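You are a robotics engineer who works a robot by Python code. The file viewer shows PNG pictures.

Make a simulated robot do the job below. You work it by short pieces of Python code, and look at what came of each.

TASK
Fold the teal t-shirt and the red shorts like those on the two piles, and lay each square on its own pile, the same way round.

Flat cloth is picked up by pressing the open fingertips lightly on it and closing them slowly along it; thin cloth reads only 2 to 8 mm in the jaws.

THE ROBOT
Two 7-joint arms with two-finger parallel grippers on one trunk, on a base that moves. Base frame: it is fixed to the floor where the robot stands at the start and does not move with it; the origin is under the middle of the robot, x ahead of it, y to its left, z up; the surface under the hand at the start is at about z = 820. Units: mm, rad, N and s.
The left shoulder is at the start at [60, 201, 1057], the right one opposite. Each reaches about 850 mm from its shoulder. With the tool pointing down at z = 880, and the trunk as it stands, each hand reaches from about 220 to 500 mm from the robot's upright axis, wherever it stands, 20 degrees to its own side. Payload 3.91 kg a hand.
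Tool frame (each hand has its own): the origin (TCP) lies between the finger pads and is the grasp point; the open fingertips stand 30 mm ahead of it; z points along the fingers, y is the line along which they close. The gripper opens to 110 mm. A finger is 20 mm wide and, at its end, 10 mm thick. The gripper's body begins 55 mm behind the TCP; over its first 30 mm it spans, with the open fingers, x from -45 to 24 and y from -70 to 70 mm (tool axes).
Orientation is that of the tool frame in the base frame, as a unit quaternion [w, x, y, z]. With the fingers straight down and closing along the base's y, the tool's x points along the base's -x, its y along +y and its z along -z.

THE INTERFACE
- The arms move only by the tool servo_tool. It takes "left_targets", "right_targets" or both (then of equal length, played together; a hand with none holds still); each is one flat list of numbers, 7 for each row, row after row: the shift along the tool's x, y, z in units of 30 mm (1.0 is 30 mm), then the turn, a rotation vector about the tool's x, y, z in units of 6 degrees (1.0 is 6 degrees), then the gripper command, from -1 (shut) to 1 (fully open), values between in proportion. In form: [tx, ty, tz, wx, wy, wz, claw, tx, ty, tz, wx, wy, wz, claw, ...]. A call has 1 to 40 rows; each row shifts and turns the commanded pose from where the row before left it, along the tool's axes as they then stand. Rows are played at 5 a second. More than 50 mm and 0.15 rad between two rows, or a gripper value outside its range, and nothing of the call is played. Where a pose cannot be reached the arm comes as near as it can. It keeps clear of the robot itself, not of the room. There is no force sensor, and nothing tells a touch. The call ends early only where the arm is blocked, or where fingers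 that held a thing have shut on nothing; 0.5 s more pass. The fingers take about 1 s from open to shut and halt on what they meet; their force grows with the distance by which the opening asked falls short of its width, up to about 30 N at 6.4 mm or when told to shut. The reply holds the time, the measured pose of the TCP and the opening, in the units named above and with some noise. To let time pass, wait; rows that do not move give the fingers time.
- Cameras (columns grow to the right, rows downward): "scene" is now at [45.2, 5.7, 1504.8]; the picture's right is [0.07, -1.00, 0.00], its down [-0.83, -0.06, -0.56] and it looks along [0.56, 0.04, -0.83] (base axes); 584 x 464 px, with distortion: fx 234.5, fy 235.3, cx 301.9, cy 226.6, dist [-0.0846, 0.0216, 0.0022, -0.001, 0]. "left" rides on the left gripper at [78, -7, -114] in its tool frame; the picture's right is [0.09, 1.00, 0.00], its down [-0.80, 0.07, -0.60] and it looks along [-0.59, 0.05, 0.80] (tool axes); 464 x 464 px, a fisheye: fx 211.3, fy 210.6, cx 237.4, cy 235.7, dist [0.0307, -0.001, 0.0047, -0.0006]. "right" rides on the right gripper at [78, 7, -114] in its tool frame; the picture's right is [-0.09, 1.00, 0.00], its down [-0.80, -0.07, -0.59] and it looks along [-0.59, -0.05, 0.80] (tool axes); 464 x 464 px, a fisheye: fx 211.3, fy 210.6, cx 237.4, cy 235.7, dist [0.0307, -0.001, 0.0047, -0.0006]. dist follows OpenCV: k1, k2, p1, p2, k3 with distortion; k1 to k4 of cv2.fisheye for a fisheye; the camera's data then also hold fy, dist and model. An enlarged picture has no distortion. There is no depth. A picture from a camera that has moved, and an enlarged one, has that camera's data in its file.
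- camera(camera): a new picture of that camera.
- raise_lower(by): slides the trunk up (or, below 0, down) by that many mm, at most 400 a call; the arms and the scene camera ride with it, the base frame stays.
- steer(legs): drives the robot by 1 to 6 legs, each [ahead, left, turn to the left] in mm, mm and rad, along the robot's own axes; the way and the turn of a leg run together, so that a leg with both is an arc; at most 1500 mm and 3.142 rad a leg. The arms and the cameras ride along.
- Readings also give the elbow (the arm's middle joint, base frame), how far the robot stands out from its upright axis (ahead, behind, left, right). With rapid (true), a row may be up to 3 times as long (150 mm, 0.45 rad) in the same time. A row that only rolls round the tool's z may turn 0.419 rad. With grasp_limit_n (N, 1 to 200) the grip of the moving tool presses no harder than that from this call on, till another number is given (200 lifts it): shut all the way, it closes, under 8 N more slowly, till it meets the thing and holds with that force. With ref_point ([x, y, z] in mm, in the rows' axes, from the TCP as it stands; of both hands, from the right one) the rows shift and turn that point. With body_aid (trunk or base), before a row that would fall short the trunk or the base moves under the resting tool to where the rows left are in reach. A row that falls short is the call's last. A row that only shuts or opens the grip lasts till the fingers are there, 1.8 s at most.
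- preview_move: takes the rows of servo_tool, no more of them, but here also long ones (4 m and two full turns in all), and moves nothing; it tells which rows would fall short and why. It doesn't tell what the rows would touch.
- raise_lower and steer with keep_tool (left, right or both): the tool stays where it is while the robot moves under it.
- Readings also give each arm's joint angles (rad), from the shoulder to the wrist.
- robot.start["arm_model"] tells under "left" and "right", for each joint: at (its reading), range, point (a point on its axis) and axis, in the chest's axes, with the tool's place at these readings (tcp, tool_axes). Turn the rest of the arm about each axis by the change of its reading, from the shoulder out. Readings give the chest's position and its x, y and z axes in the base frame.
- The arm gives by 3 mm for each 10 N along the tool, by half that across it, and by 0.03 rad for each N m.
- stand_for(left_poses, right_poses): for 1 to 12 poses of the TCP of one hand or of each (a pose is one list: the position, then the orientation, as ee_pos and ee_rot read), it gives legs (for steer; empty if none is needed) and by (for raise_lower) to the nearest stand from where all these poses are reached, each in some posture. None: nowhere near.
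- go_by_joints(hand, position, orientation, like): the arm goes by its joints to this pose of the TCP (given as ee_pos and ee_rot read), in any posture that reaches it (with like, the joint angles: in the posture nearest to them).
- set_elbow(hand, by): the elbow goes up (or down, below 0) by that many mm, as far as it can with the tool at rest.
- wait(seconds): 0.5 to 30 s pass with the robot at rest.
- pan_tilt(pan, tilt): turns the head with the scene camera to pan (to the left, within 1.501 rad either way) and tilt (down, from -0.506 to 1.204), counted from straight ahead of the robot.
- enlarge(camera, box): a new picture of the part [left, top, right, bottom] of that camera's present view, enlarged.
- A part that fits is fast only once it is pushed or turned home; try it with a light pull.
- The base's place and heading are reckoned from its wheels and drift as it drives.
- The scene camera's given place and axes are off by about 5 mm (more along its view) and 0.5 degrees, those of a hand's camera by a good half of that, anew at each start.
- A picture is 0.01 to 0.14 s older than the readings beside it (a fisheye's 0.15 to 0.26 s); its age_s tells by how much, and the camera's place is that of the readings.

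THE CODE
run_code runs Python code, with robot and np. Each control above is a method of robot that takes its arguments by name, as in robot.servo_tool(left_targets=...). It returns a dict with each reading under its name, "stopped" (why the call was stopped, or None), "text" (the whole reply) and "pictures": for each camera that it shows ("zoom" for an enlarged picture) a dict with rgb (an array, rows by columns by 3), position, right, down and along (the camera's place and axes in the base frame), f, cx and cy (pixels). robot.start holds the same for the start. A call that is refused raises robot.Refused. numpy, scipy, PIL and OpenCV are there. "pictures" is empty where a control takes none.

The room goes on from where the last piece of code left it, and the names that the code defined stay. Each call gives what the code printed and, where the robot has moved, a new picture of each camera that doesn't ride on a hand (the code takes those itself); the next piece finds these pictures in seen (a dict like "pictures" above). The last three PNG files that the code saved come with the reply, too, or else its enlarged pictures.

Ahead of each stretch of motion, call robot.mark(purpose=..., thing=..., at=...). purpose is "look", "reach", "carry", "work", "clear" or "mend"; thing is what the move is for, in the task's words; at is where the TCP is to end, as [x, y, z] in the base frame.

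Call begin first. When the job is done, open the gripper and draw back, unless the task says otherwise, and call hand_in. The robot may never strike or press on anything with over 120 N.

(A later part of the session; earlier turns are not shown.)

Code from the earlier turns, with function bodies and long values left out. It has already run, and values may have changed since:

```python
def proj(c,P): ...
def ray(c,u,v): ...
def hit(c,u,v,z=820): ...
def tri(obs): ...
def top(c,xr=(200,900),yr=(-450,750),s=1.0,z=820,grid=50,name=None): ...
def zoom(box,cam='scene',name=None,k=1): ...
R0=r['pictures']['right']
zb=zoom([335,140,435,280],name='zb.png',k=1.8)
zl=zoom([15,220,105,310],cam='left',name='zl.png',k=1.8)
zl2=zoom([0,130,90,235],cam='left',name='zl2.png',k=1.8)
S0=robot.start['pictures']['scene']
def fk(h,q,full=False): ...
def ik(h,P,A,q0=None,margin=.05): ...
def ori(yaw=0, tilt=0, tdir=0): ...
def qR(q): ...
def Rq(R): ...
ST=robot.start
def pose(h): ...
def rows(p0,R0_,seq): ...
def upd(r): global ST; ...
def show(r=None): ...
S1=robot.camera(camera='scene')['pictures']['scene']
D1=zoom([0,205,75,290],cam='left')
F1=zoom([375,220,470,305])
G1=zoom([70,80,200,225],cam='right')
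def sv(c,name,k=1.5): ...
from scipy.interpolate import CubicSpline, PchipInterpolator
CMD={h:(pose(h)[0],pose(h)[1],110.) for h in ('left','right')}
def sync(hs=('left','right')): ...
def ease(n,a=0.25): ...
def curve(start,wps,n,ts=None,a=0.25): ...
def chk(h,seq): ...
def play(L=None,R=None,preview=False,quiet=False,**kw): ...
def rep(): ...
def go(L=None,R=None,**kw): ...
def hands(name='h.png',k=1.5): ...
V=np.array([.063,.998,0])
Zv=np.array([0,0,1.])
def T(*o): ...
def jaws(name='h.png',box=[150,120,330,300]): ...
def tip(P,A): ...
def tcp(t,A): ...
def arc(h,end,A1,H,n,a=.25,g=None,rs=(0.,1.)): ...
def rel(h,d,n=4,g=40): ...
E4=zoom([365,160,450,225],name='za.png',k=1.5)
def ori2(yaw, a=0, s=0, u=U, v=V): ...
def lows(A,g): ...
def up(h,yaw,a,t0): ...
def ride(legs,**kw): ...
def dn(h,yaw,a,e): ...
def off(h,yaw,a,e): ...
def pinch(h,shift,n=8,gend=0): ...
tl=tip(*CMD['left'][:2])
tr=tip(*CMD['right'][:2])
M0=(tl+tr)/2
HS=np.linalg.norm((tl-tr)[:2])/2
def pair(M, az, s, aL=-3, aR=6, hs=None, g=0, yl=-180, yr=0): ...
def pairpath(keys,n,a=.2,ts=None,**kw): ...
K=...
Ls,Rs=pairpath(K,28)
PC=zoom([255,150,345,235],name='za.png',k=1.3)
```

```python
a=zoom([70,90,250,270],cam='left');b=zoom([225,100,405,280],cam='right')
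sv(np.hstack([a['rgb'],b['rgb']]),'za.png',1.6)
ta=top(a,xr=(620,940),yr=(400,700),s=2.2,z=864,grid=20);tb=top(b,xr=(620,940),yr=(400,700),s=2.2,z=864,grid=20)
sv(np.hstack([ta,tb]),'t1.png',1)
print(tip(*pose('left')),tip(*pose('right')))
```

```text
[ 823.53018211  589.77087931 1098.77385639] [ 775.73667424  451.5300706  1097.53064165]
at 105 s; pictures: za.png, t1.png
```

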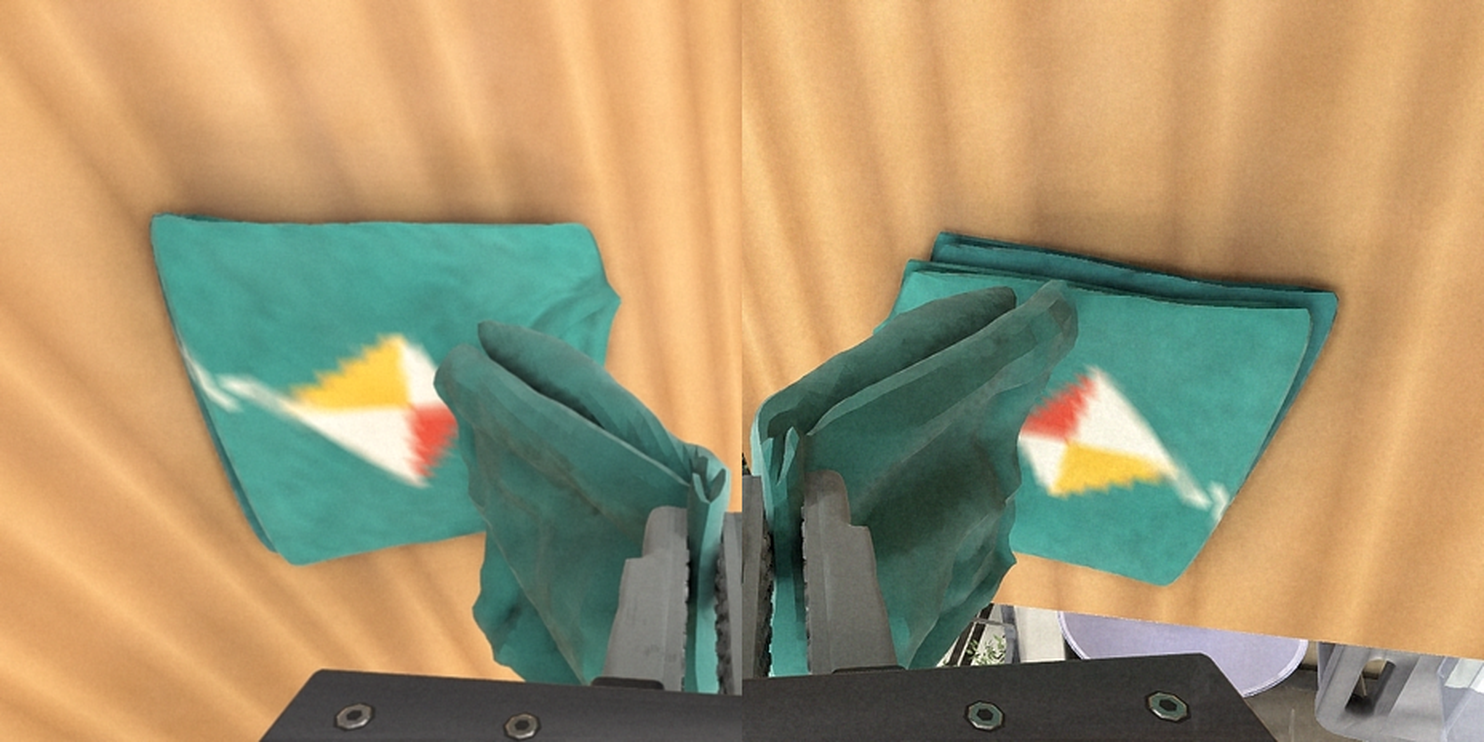

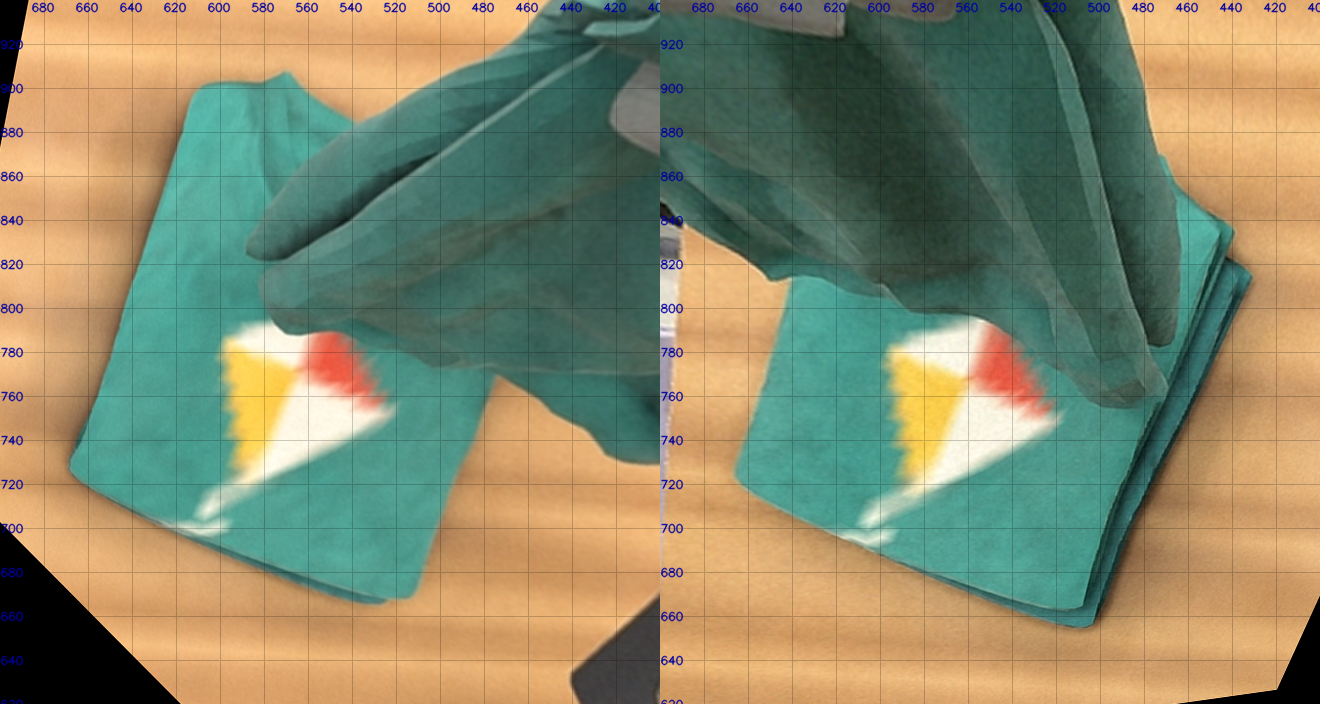

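```python
D=np.array([.944,-.329,0]);W=np.array([.329,.944,0]);P0=np.array([691,589,866.])
def at(p,h,w=0): return list(P0+D*p+W*w+Zv*h)
M=(tip(*CMD['left'][:2])+tip(*CMD['right'][:2]))/2
K=[[*M,71.1,-32,-3,6],[*at(205,230,-6),70.8,-42,-3,6],[*at(238,212),70.8,-45,-3,6],[*at(228,182),70.8,-45,-3,6],[*at(195,152),70.8,-43,-3,6],[*at(112,85),70.8,-37,-3,6],[*at(50,36),70.8,-32,-3,6],[*at(22,21),70.8,-30,-3,6]]
Ls,Rs=pairpath(K,36,a=.15)
robot.mark(purpose='carry',thing='teal t-shirt',at=Ls[-1][0].tolist())
go(Ls,Rs)
hands();PC=zoom([255,150,345,235],name='za.png',k=1.3)
```

```text
left 36 (np.float64(15.5), 0.028)
right 36 (np.float64(15.5), 0.028)
every row is in reach
t 112.1 stopped None chest z 1055.9
  left [721.  656.1 914.1] err [-1.2 -1.1  1.2] rot [ 0.  -0.  -0.4] w 7.7 q [0.534, 0.827, 0.792, 1.726, -1.353, 0.644, -0.93]
  right [672.4 514.8 912.8] err [-0.2  0.1 -0. ] rot [ 0.4 -0.1 -0.4] w 8.0 q [-0.321, 0.93, 0.335, 1.649, -1.41, 0.829, 0.225]
at 115 s; pictures: scene, h.png, za.png
```

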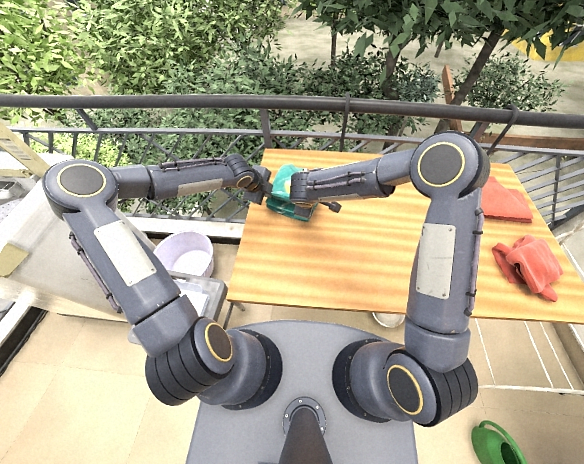

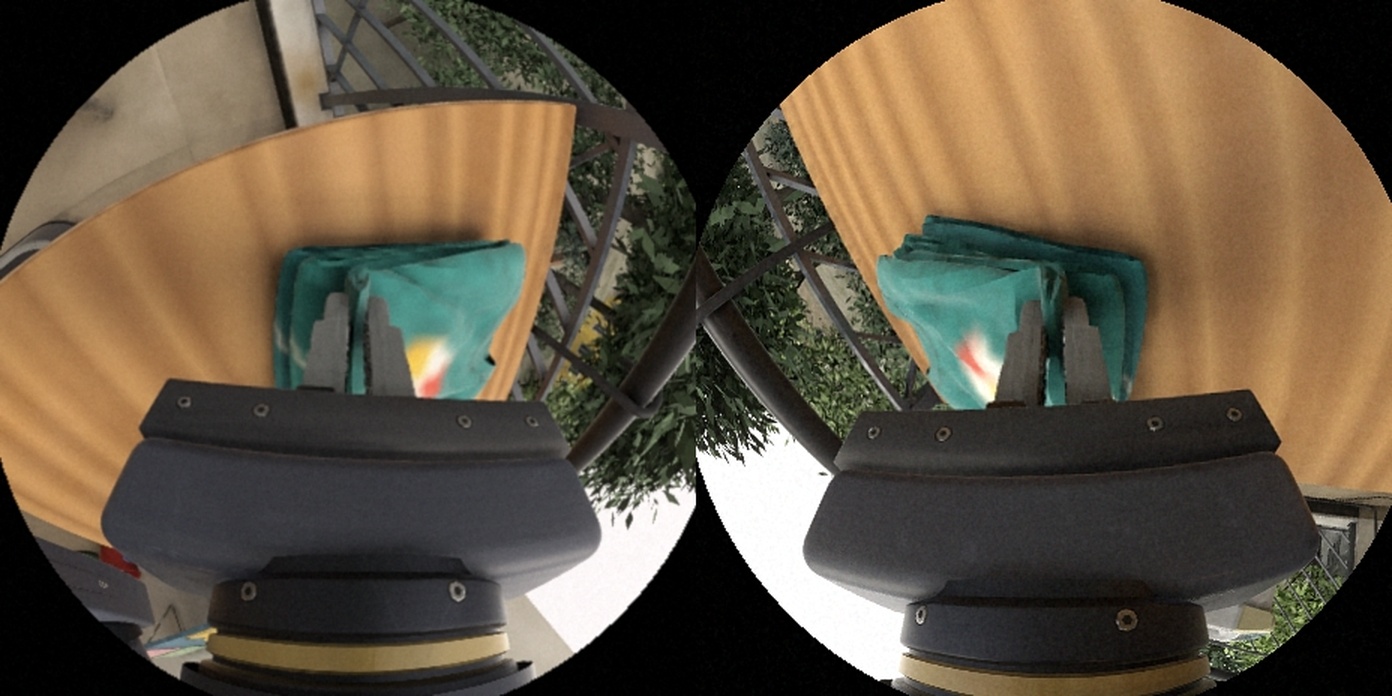

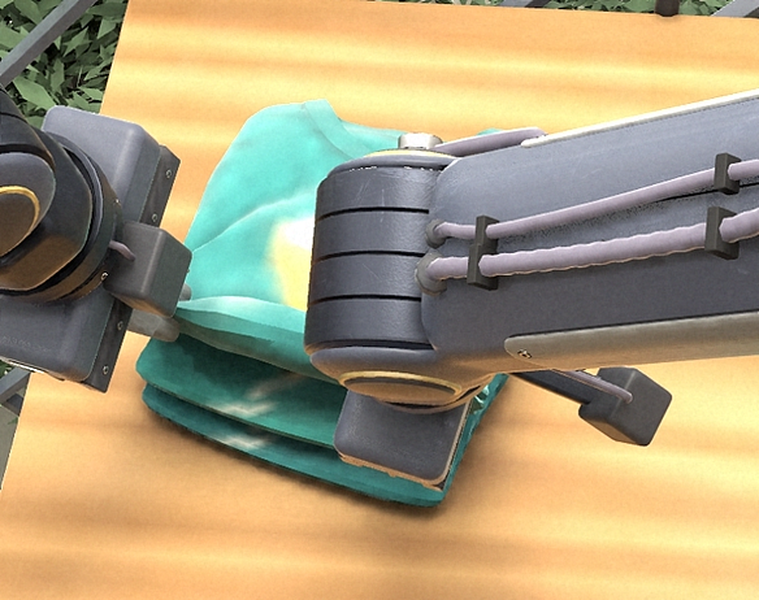

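```python
a=zoom([170,130,370,290],cam='left');b=zoom([110,120,310,280],cam='right')
sv(np.hstack([a['rgb'],b['rgb']]),'za.png',1.6)
ta=top(a,xr=(640,960),yr=(400,700),s=2.2,z=880,grid=20);tb=top(b,xr=(640,960),yr=(400,700),s=2.2,z=880,grid=20)
sv(np.hstack([ta,tb]),'t1.png',1)
top(PC,xr=(600,980),yr=(380,740),s=2.2,z=882,grid=20,name='t0.png');
```

```text
at 118 s; pictures: za.png, t1.png, t0.png
```

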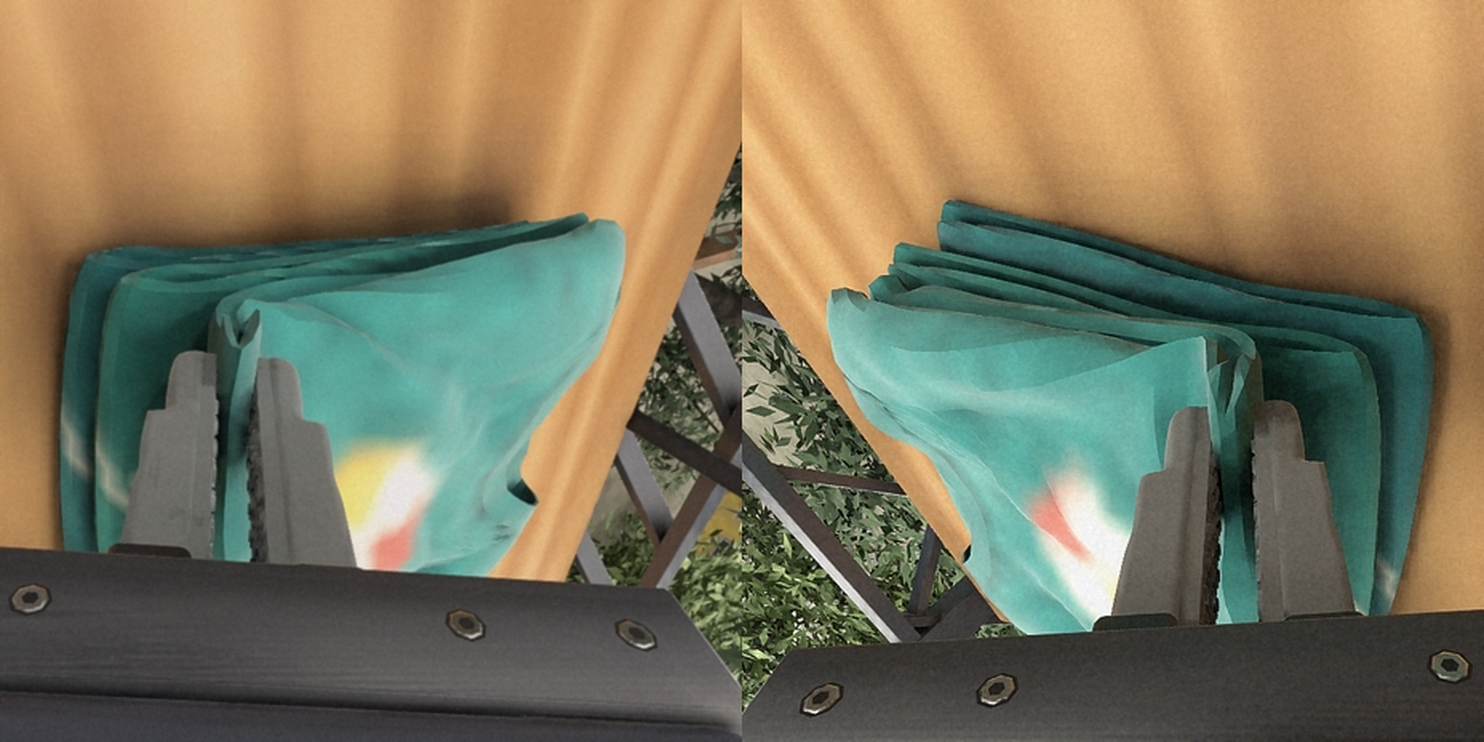

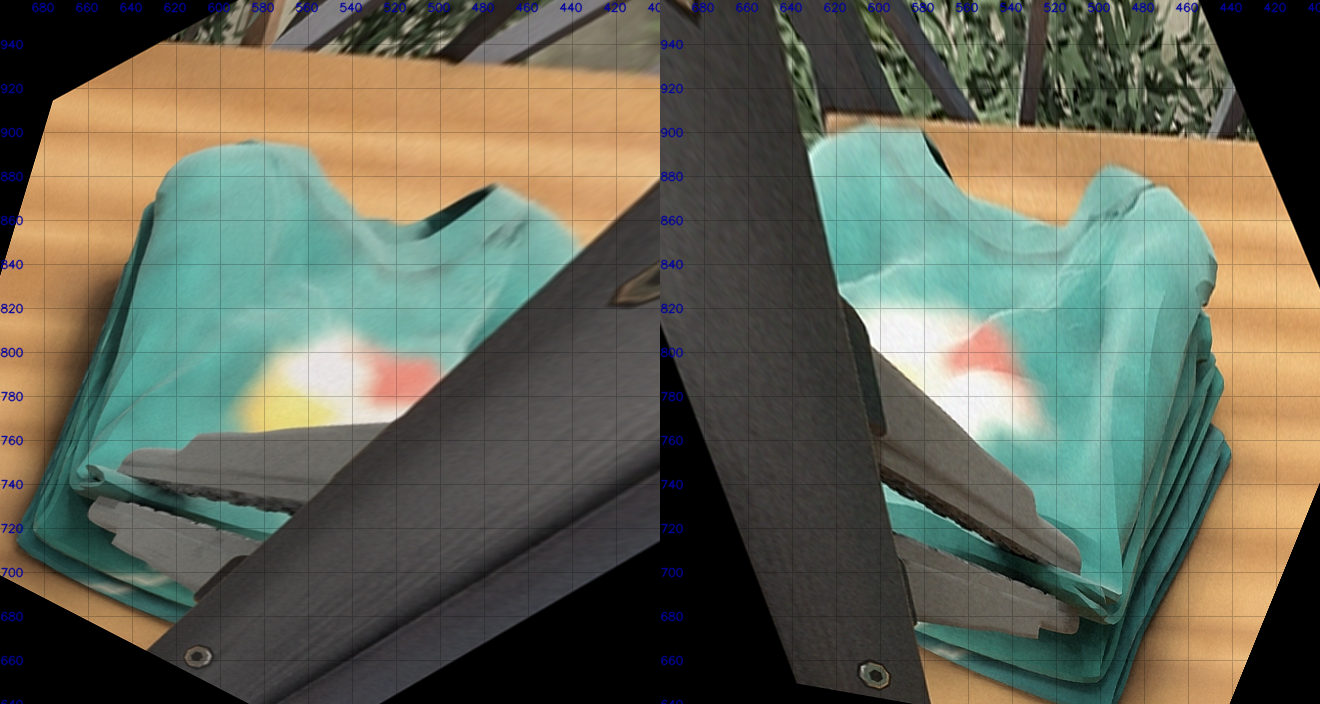

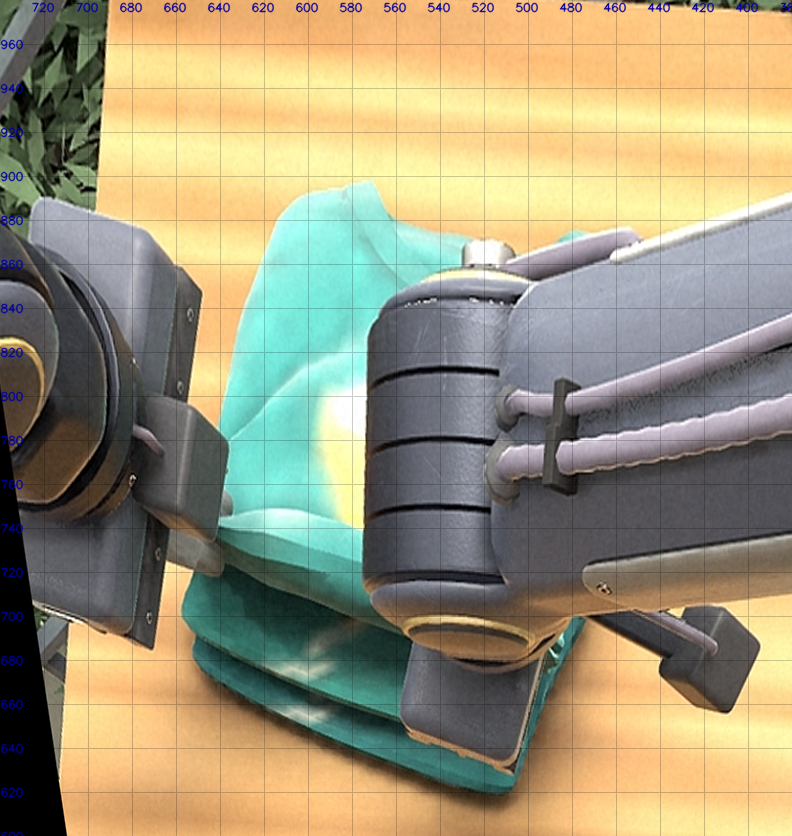

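```python
robot.mark(purpose='clear',thing='teal t-shirt',at=[600,720,980])
def upv(h): 
    A=CMD[h][1];return A[:,1]*np.sign(A[2,1])
Ls=rel('left',upv('left')*6,n=3,g=21);Rs=rel('right',upv('right')*6,n=3,g=21)
M=(tip(*Ls[-1][:2])+tip(*Rs[-1][:2]))/2
l2,r2=pairpath([[*M,70.8,-30,-3,6],[*at(5,19),70.8,-20,-3,6],[*at(-22,16),70.8,-12,-3,6],[*at(-48,22),70.8,-8,-3,6]],8,g=21,a=.3)
Ls+=l2;Rs+=r2
Ls+=curve(Ls[-1],[(tcp([610,715,960],ori(-80)),ori(-80),40)],8)
Rs+=curve(Rs[-1],[(tcp([560,400,960],ori(40)),ori(40),40)],8)
go(Ls,Rs)
hands();PC=zoom([255,150,345,235],name='za.png',k=1.5)
top(PC,xr=(600,980),yr=(380,740),s=2.2,z=882,grid=20,name='t0.png');
```

```text
left 19 (np.float64(15.1), 0.081)
right 19 (np.float64(24.6), 0.087)
every row is in reach
t 123.3 stopped None chest z 1056.6
  left [610.1 714.2 991.5] err [ 0.1 -0.8  1.5] rot [ 0.1 -0.1 -0.2] w 38.8 q [0.532, 0.562, 0.838, 1.709, -0.799, 1.255, -0.754]
  right [558.6 399.1 988.1] err [-1.4 -0.9 -1.9] rot [ 0.8  0.2 -0.4] w 38.9 q [0.056, 0.56, 0.569, 1.784, -0.66, 1.138, 0.077]
at 123 s; pictures: scene, h.png, za.png, t0.png
```

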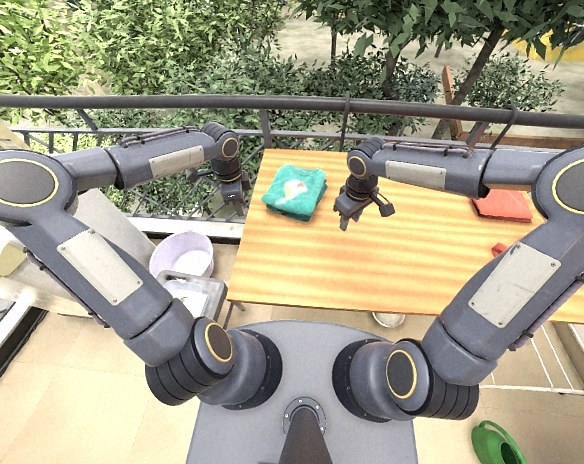

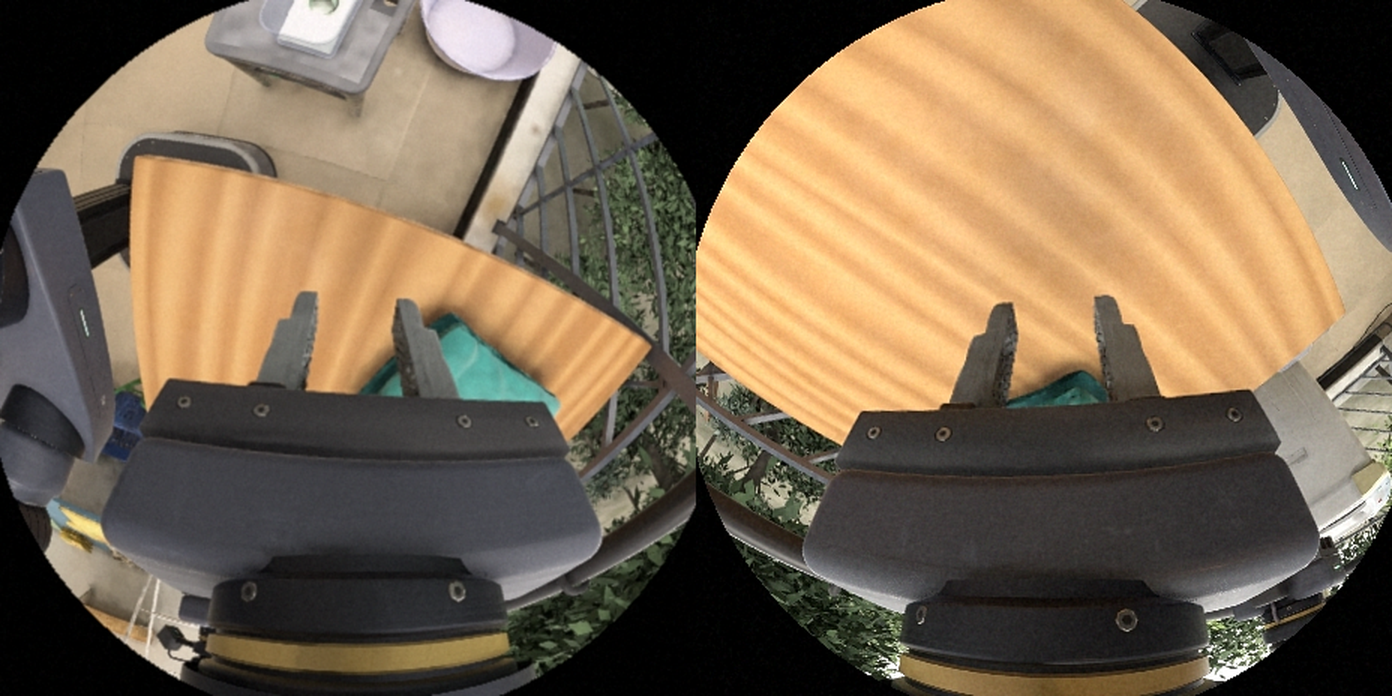

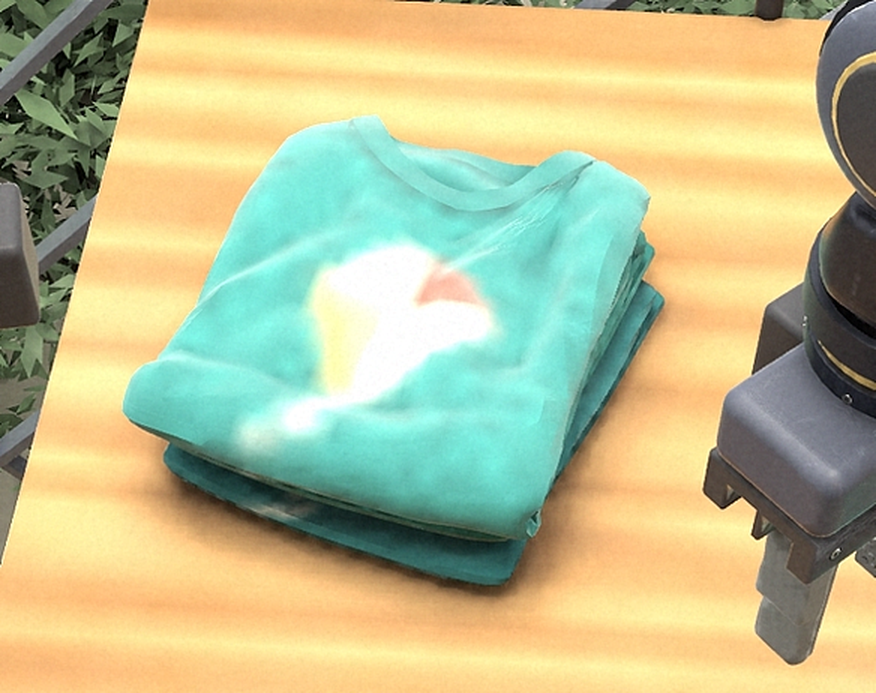

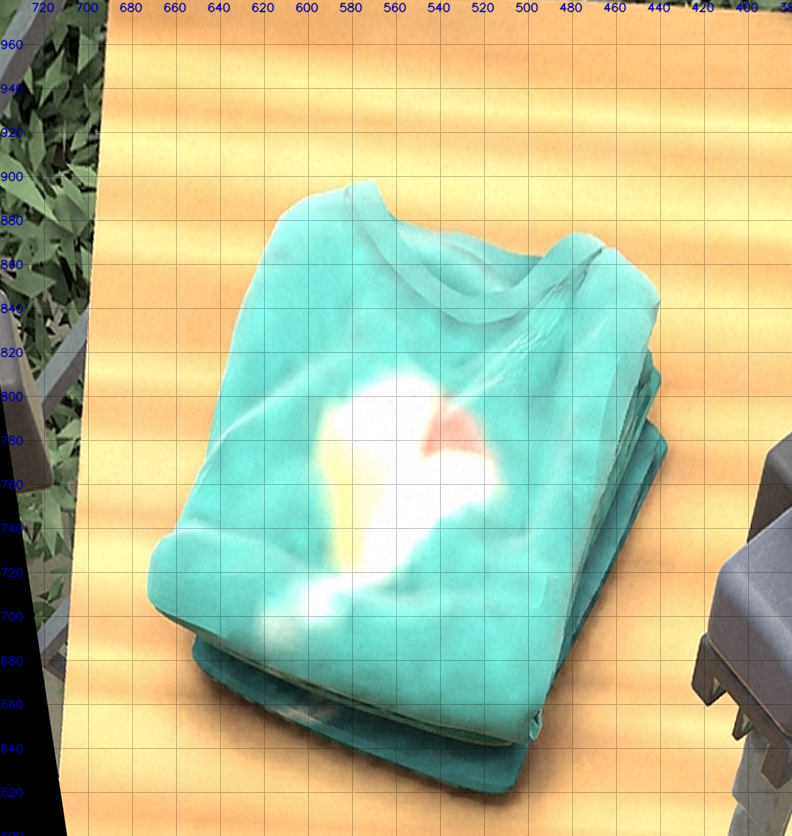

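```python
print('near left top',T((E4,186,503,1.5),(D1,503,274,1.8),(zl,643,319,1.8)))
print('near right top',T((E4,757,541,1.5),(D1,33,237,1.8),(zl,230,270,1.8)))
print('waist right',T((E4,458,134,1.5),(D1,501,542,1.8),(zl,553,518,1.8)))
print('waist left',T((E4,118,118,1.5),(D1,742,552,1.8)))
print('near right low',T((E4,742,588,1.5),(D1,58,202,1.8),(zl,247,238,1.8)))
print('leg corner',T((E4,675,256,1.5),(D1,296,459,1.8),(zl,380,443,1.8)))
top(E4,xr=(640,980),yr=(-420,-100),s=2.6,z=848,grid=20,name='t0.png');
zb_=zoom([440,390,560,464],name='za.png',k=1.2)
s=seen['scene']
for u,v in ((472,430),(490,421),(500,450),(520,455)): print([hit(s,u,v,zz).round() for zz in (0,150,280)])
```

```text
near left top (array([ 694.9, -142.8,  836.8]), array([0.6, 0.5, 0.4]))
near right top (array([ 677.9, -352.7,  836.7]), array([0.7, 0.2, 0.8]))
waist right (array([ 898.6, -297. ,  837.5]), array([1.3, 1. , 2.2]))
waist left (array([ 909. , -155.4,  834.7]), array([0.5, 0.5]))
near right low (array([ 666.6, -350.6,  822.4]), array([0.9, 0.1, 0.8]))
leg corner (array([ 830.5, -372. ,  832.8]), array([0.3, 0.5, 0.6]))
[array([ -45., -357.,   -0.]), array([ -23., -269.,  150.]), array([  -3., -193.,  280.])]
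[array([ -10., -467.,   -0.]), array([   9., -368.,  150.]), array([  25., -283.,  280.])]
[array([-120., -468.,    0.]), array([ -90., -369.,  150.]), array([ -64., -284.,  280.])]
[array([-135., -558.,    0.]), array([-104., -450.,  150.]), array([ -77., -357.,  280.])]
at 123 s; pictures: t0.png, za.png
```

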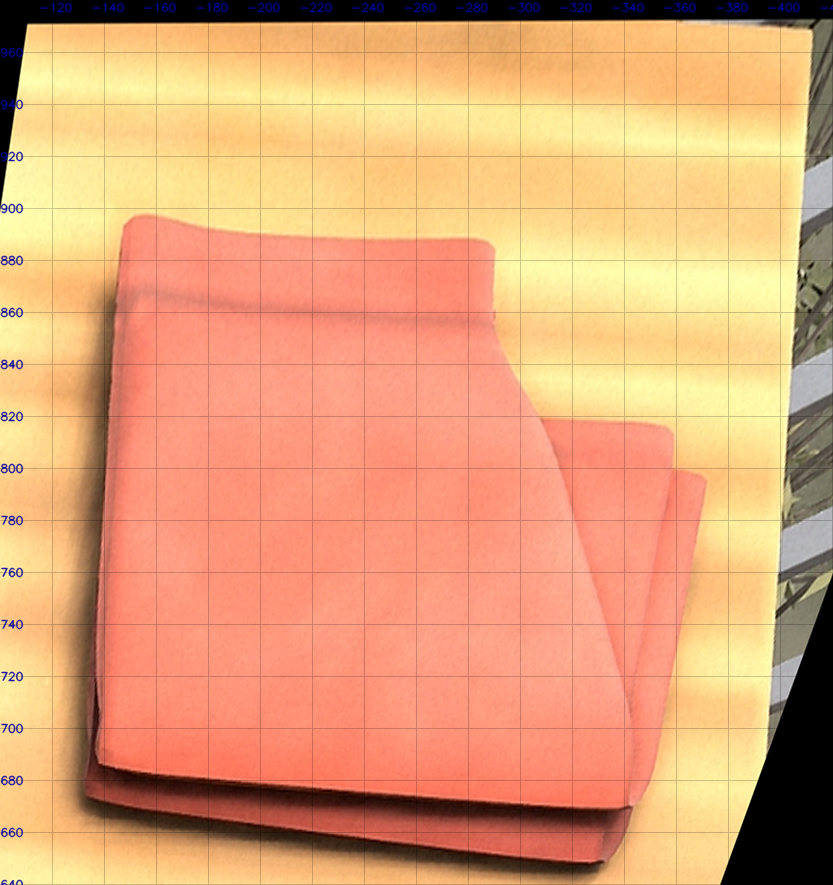

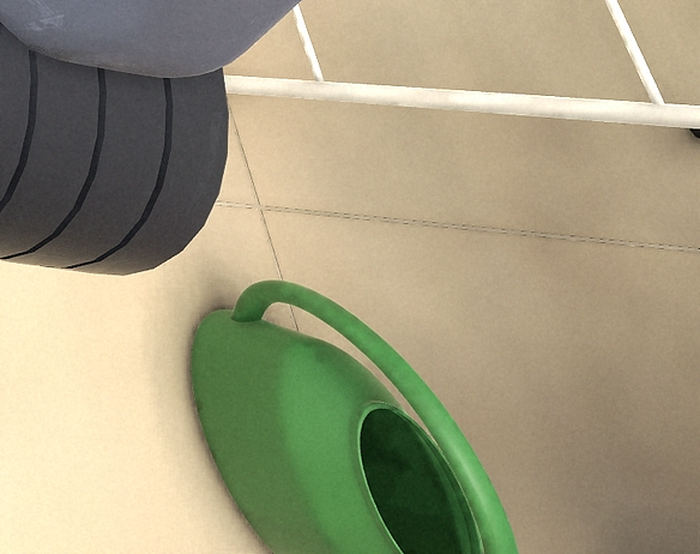

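```python
sv(np.hstack([S0['rgb'][40:420,380:],S1['rgb'][40:420,380:]]),'za.png',2.6)
show();print(ST['stands out'])
```

```text
t 123.3 stopped None base [131.1, 519.6, -0.055] chest [134.4, 520.1, 1056.6]
left [610.1, 714.2, 991.5] [0.0, 0.644, 0.765, 0.001] w 38.8 q [0.532, 0.562, 0.838, 1.709, -0.799, 1.255, -0.754] el [370.0, 892.0, 1294.0]
right [558.6, 399.1, 988.1] [0.001, -0.339, 0.941, 0.007] w 38.9 q [0.056, 0.56, 0.569, 1.784, -0.66, 1.138, 0.077] el [353.0, 197.0, 1322.0]
[530.0, 290.0, 470.0, 380.0]
at 123 s; pictures: za.png
```

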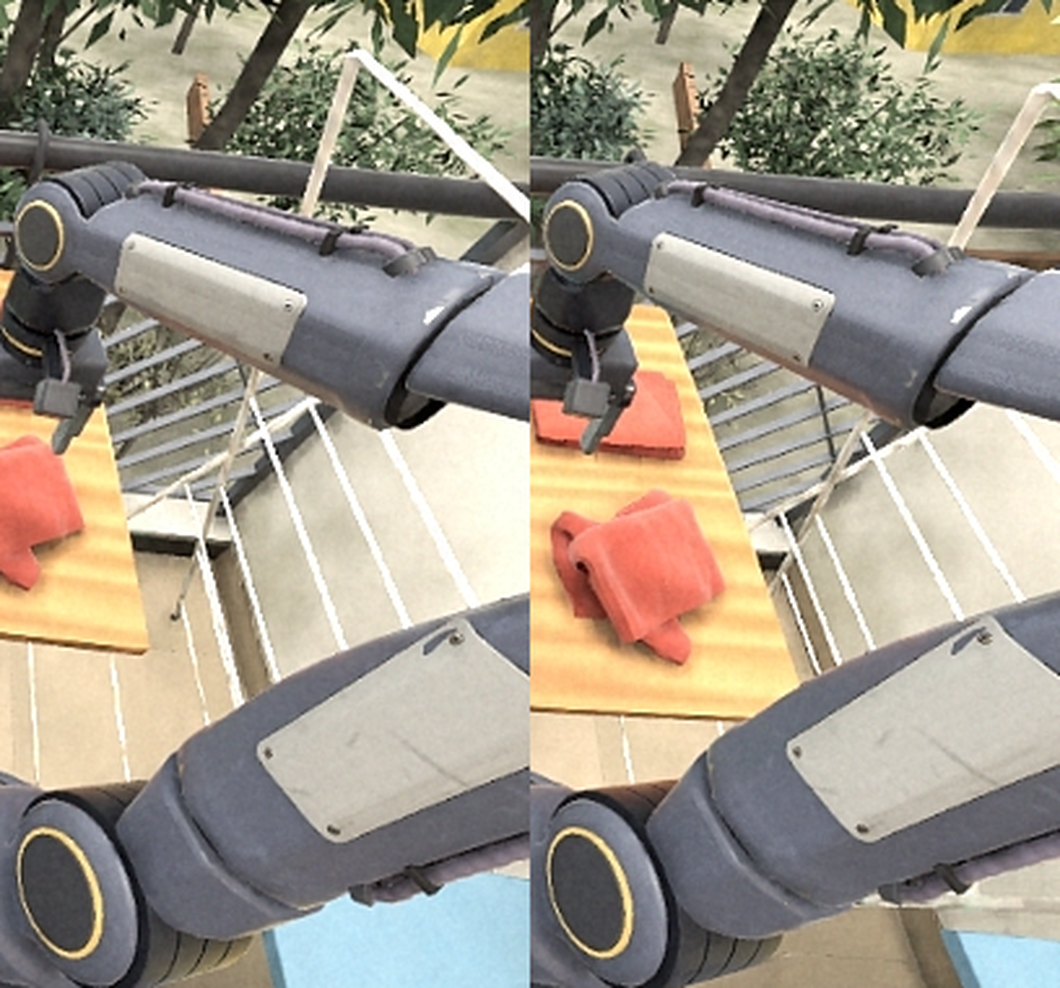

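```python
def px(c,u,v,off): return (c,380+(u-off)/2.6,40+v/2.6)
print('top',tri([px(S0,355,52,0),px(S1,1042,90,530)]))
print('rail',tri([px(S0,251,392,0),px(S1,864,432,530)]),tri([px(S0,310,400,0),px(S1,918,430,530)]))
print('foot',hit(S0,380+175/2.6,40+617/2.6,0))
print('right cam bar',[hit(R0,u/2,v/2,zz).round() for u,v in ((142,720),(155,640),(185,520)) for zz in (1000,1150)])
```

```text
top (array([ 745.30174902, -494.67550656, 1288.57035814]), [np.float64(1.044241914051102), np.float64(1.044241914050871)])
rail (array([ 700.58054372, -632.19497384,  855.76585735]), [np.float64(3.301748386942506), np.float64(3.3017483869426023)]) (array([ 735.00160028, -769.73175355,  817.97353737]), [np.float64(0.44885821702899), np.float64(0.4488582170287135)])
foot [ 712.71892191 -963.56500625    0.        ]
right cam bar [array([1075., -922., 1000.]), array([ 491., -305., 1150.]), array([ 691., -551., 1000.]), array([ 412., -230., 1150.]), array([ 505., -372., 1000.]), array([ 374., -193., 1150.])]
at 123 s; pictures: none, as the robot has not moved
```

```python
print([hit(*px(S0,u,v,0),1289).round() for u,v in ((355,52),(440,130),(526,213))])
robot.mark(purpose='reach',thing='red shorts',at=[500,-200,950])
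ride([[-3,-450,0]])
show()
H1=zoom([345,205,445,300],name='za.png',k=1.5)
a,b=hands()
```

```text
[array([ 747., -496., 1289.]), array([ 584., -488., 1289.]), array([ 460., -478., 1289.])]
base [ 1.311e+02  5.196e+02 -5.500e-02] -> [101.6, 43.1, -0.053] None
t 126.2 stopped None chest z 1056.6
  left [578.5 244.1 990.9] err [ 0.1 -0.8  1.5] rot [ 0.1 -0.1 -0.2] w 38.8 q [0.532, 0.562, 0.838, 1.712, -0.801, 1.255, -0.754]
  right [530.  -70.4 988.6] err [-1.4 -0.9 -1.9] rot [ 0.8  0.2 -0.4] w 38.9 q [0.054, 0.562, 0.569, 1.782, -0.66, 1.14, 0.077]
t 126.2 stopped None base [101.6, 43.1, -0.053] chest [104.9, 46.7, 1056.6]
left [578.5, 244.1, 990.9] [0.0, 0.642, 0.767, 0.001] w 38.8 q [0.532, 0.562, 0.838, 1.712, -0.801, 1.255, -0.754] el [338.0, 420.0, 1294.0]
right [530.0, -70.4, 988.6] [0.001, -0.344, 0.939, 0.006] w 38.9 q [0.054, 0.562, 0.569, 1.782, -0.66, 1.14, 0.077] el [326.0, -275.0, 1322.0]
at 126 s; pictures: scene, za.png, h.png
```

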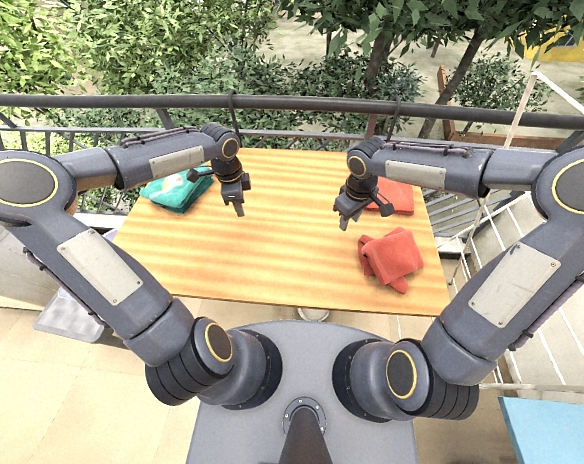

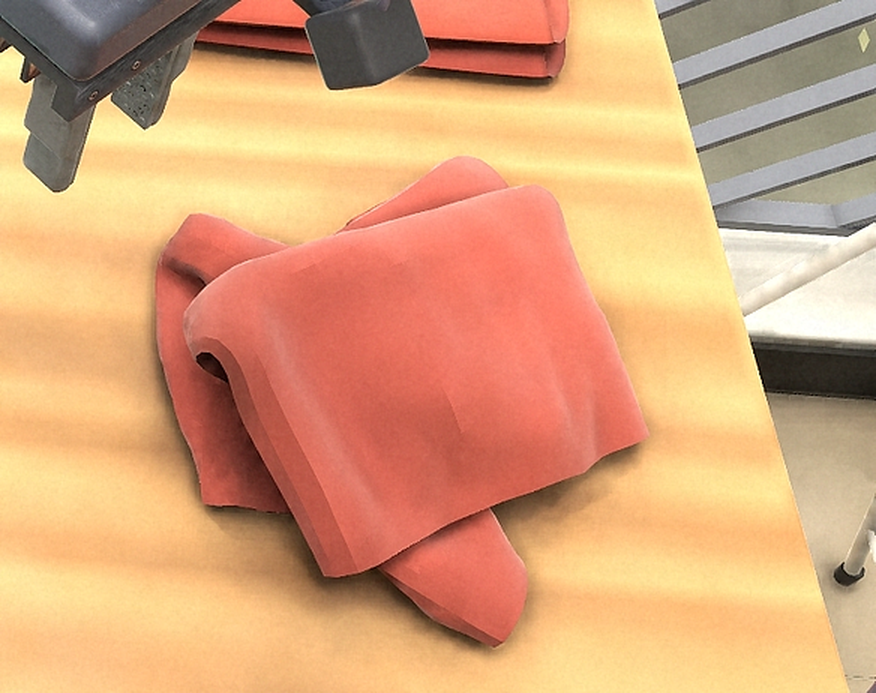

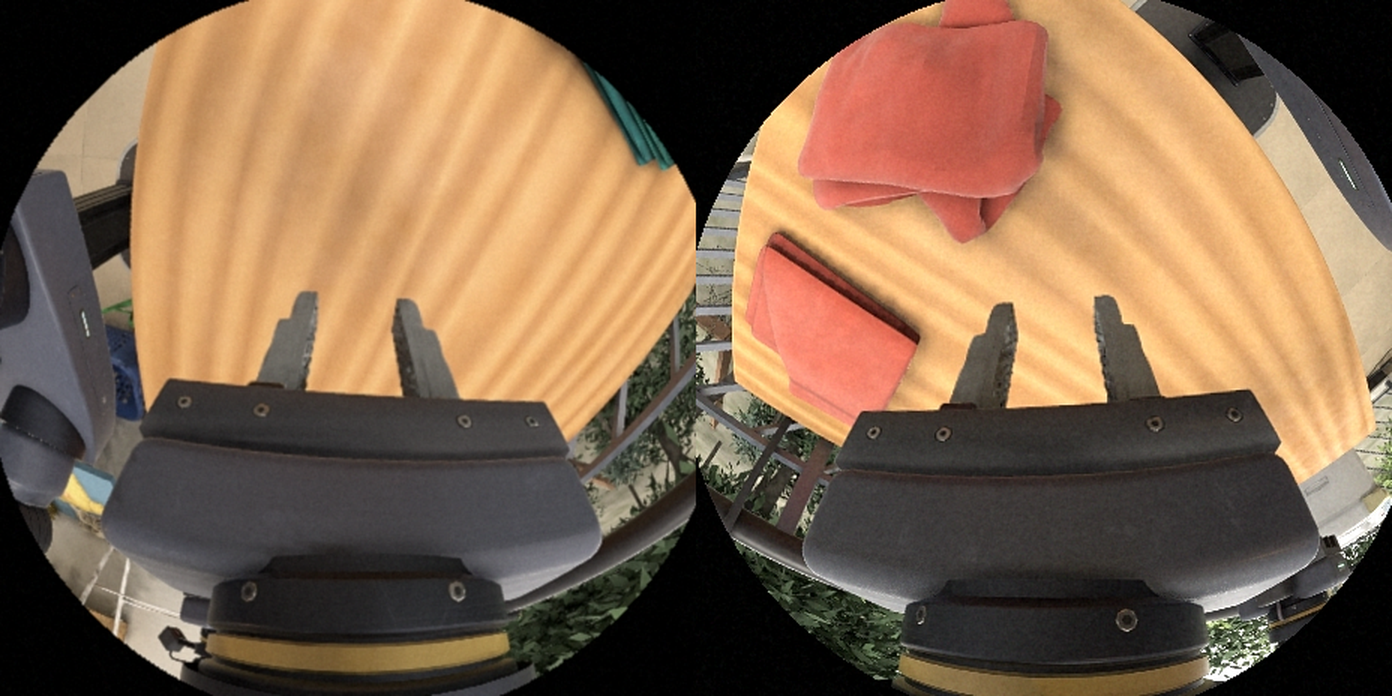

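```python
H2=zoom([60,0,260,175],cam='right',name='za.png',k=2)
H3=zoom([352,235,402,295],name='zb.png',k=1.8)
sv(zl2['rgb'][270:464,20:260],'zc.png',4)
```

```text
at 126 s; pictures: za.png, zb.png, zc.png
```

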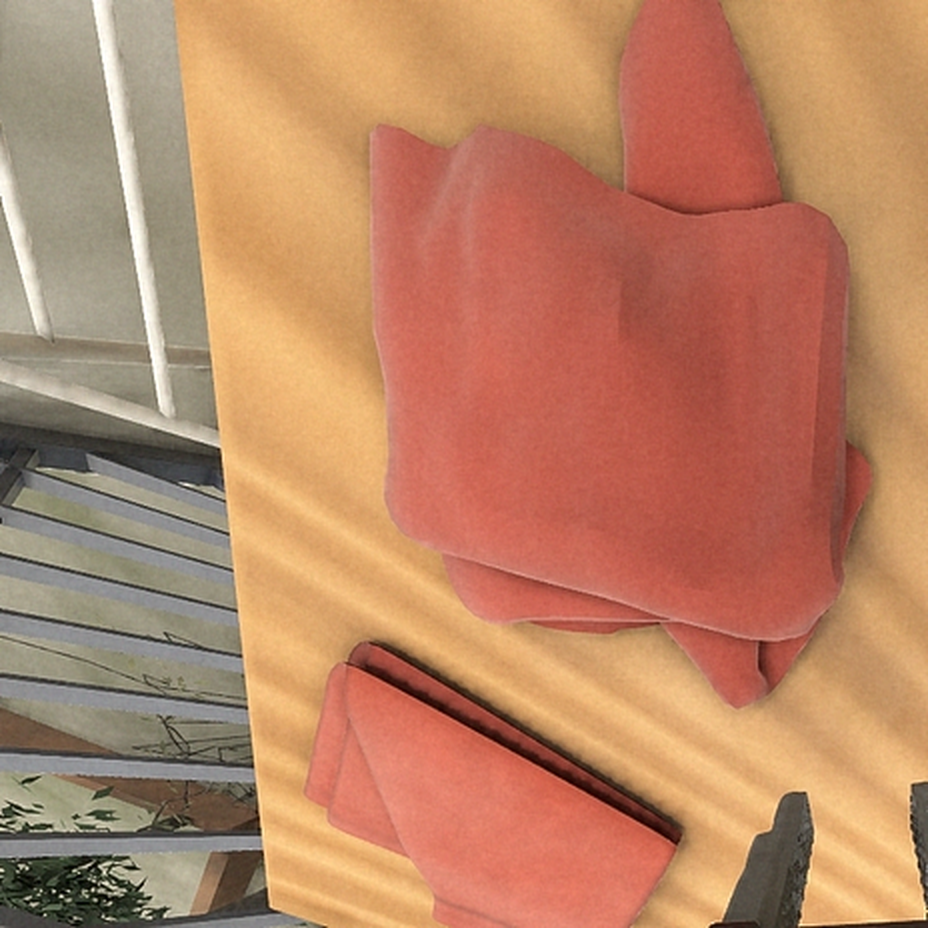

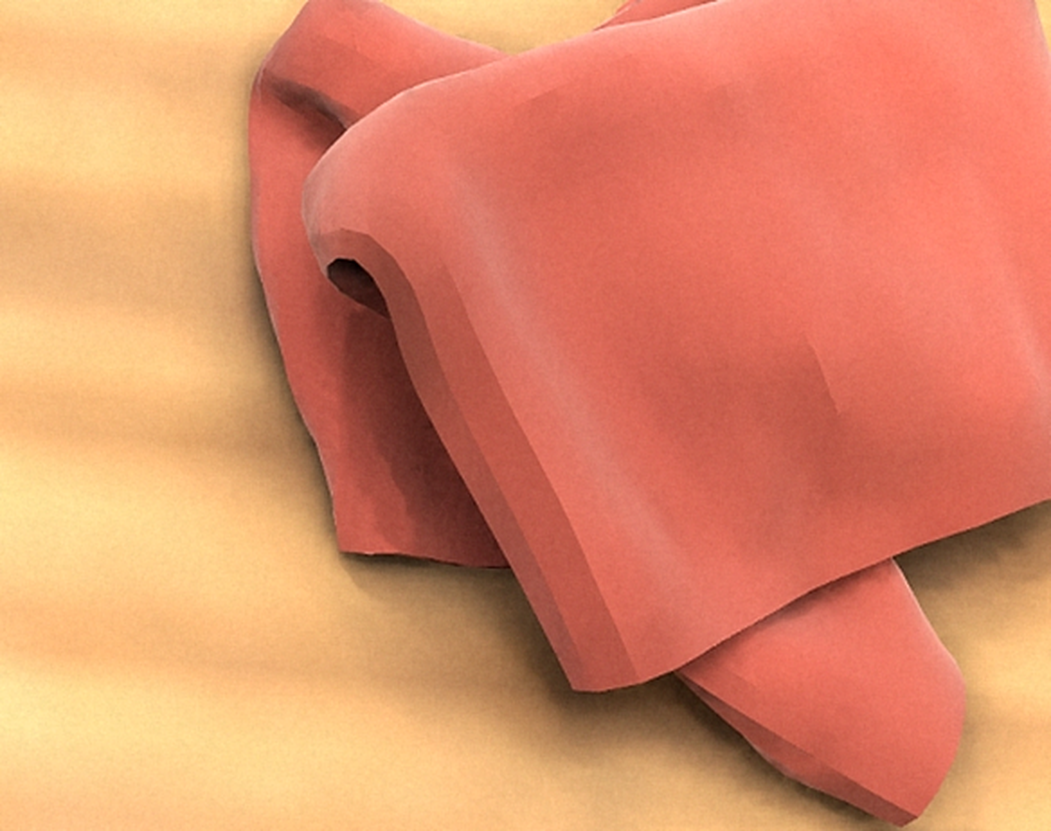

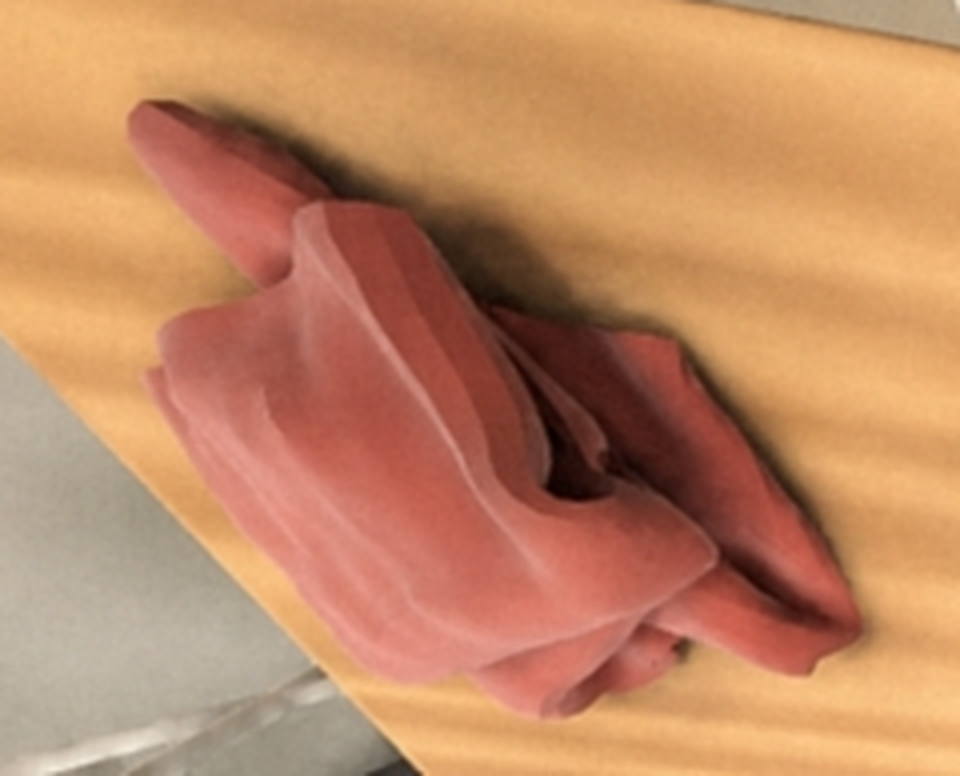

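```python
print('corner now',T((H1,648,437,1.5),(H2,374,128,2)),'old',T((F1,707,376,1.5),(G1,265,521,1.8),(zb,679,613,1.8)))
print('bump',T((H1,588,470,1.5),(H2,483,127,2)),T((F1,646,418,1.5),(G1,296,455,1.8)))
print('bend near',T((F1,372,537,1.5),(G1,503,250,1.8),(zb,423,695,1.8)))
print('far right',T((H1,545,187,1.5),(H2,400,530,2)))
print('tongue',T((F1,565,612,1.5),(G1,303,210,1.8),(zb,552,753,1.8)))
print('flap corner',T((F1,217,457,1.5),(G1,668,356,1.8),(zb,338,647,1.8)))
print('mark',T((H1,447,383,1.5),(H2,622,345,2)),T((F1,501,327,1.5),(G1,400,462,1.8)))
top(H1,xr=(340,680),yr=(-420,-90),s=2.6,z=825,grid=20,name='t0.png');
print('table right edge',hit(H1,800/1.5,520/1.5),hit(H2,220/2,440/2))
```

```text
corner now (array([ 464.5, -333.3,  826.8]), array([4., 4.])) old (array([ 465.6, -341.7,  821.8]), array([3. , 4. , 1.2]))
bump (array([ 442.4, -294.3,  839.8]), array([5.2, 5.2])) (array([ 443.5, -304.2,  829.4]), array([4.1, 4.1]))
bend near (array([ 394.6, -182.3,  834.5]), array([3.1, 5.7, 2.7]))
far right (array([ 596.1, -321.3,  826.9]), array([2.9, 2.9]))
tongue (array([ 371. , -254.3,  821.2]), array([2.2, 4.1, 2. ]))
flap corner (array([ 433.9, -141. ,  813.6]), array([2.5, 5.8, 3.3]))
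mark (array([ 463.4, -223.8,  879.7]), array([5.9, 5.9])) (array([ 450.6, -217.9,  895.7]), array([4.5, 4.5]))
table right edge [ 432.06238861 -396.71898038  820.        ] [ 605.90749715 -395.27029247  820.        ]
at 126 s; pictures: t0.png
```

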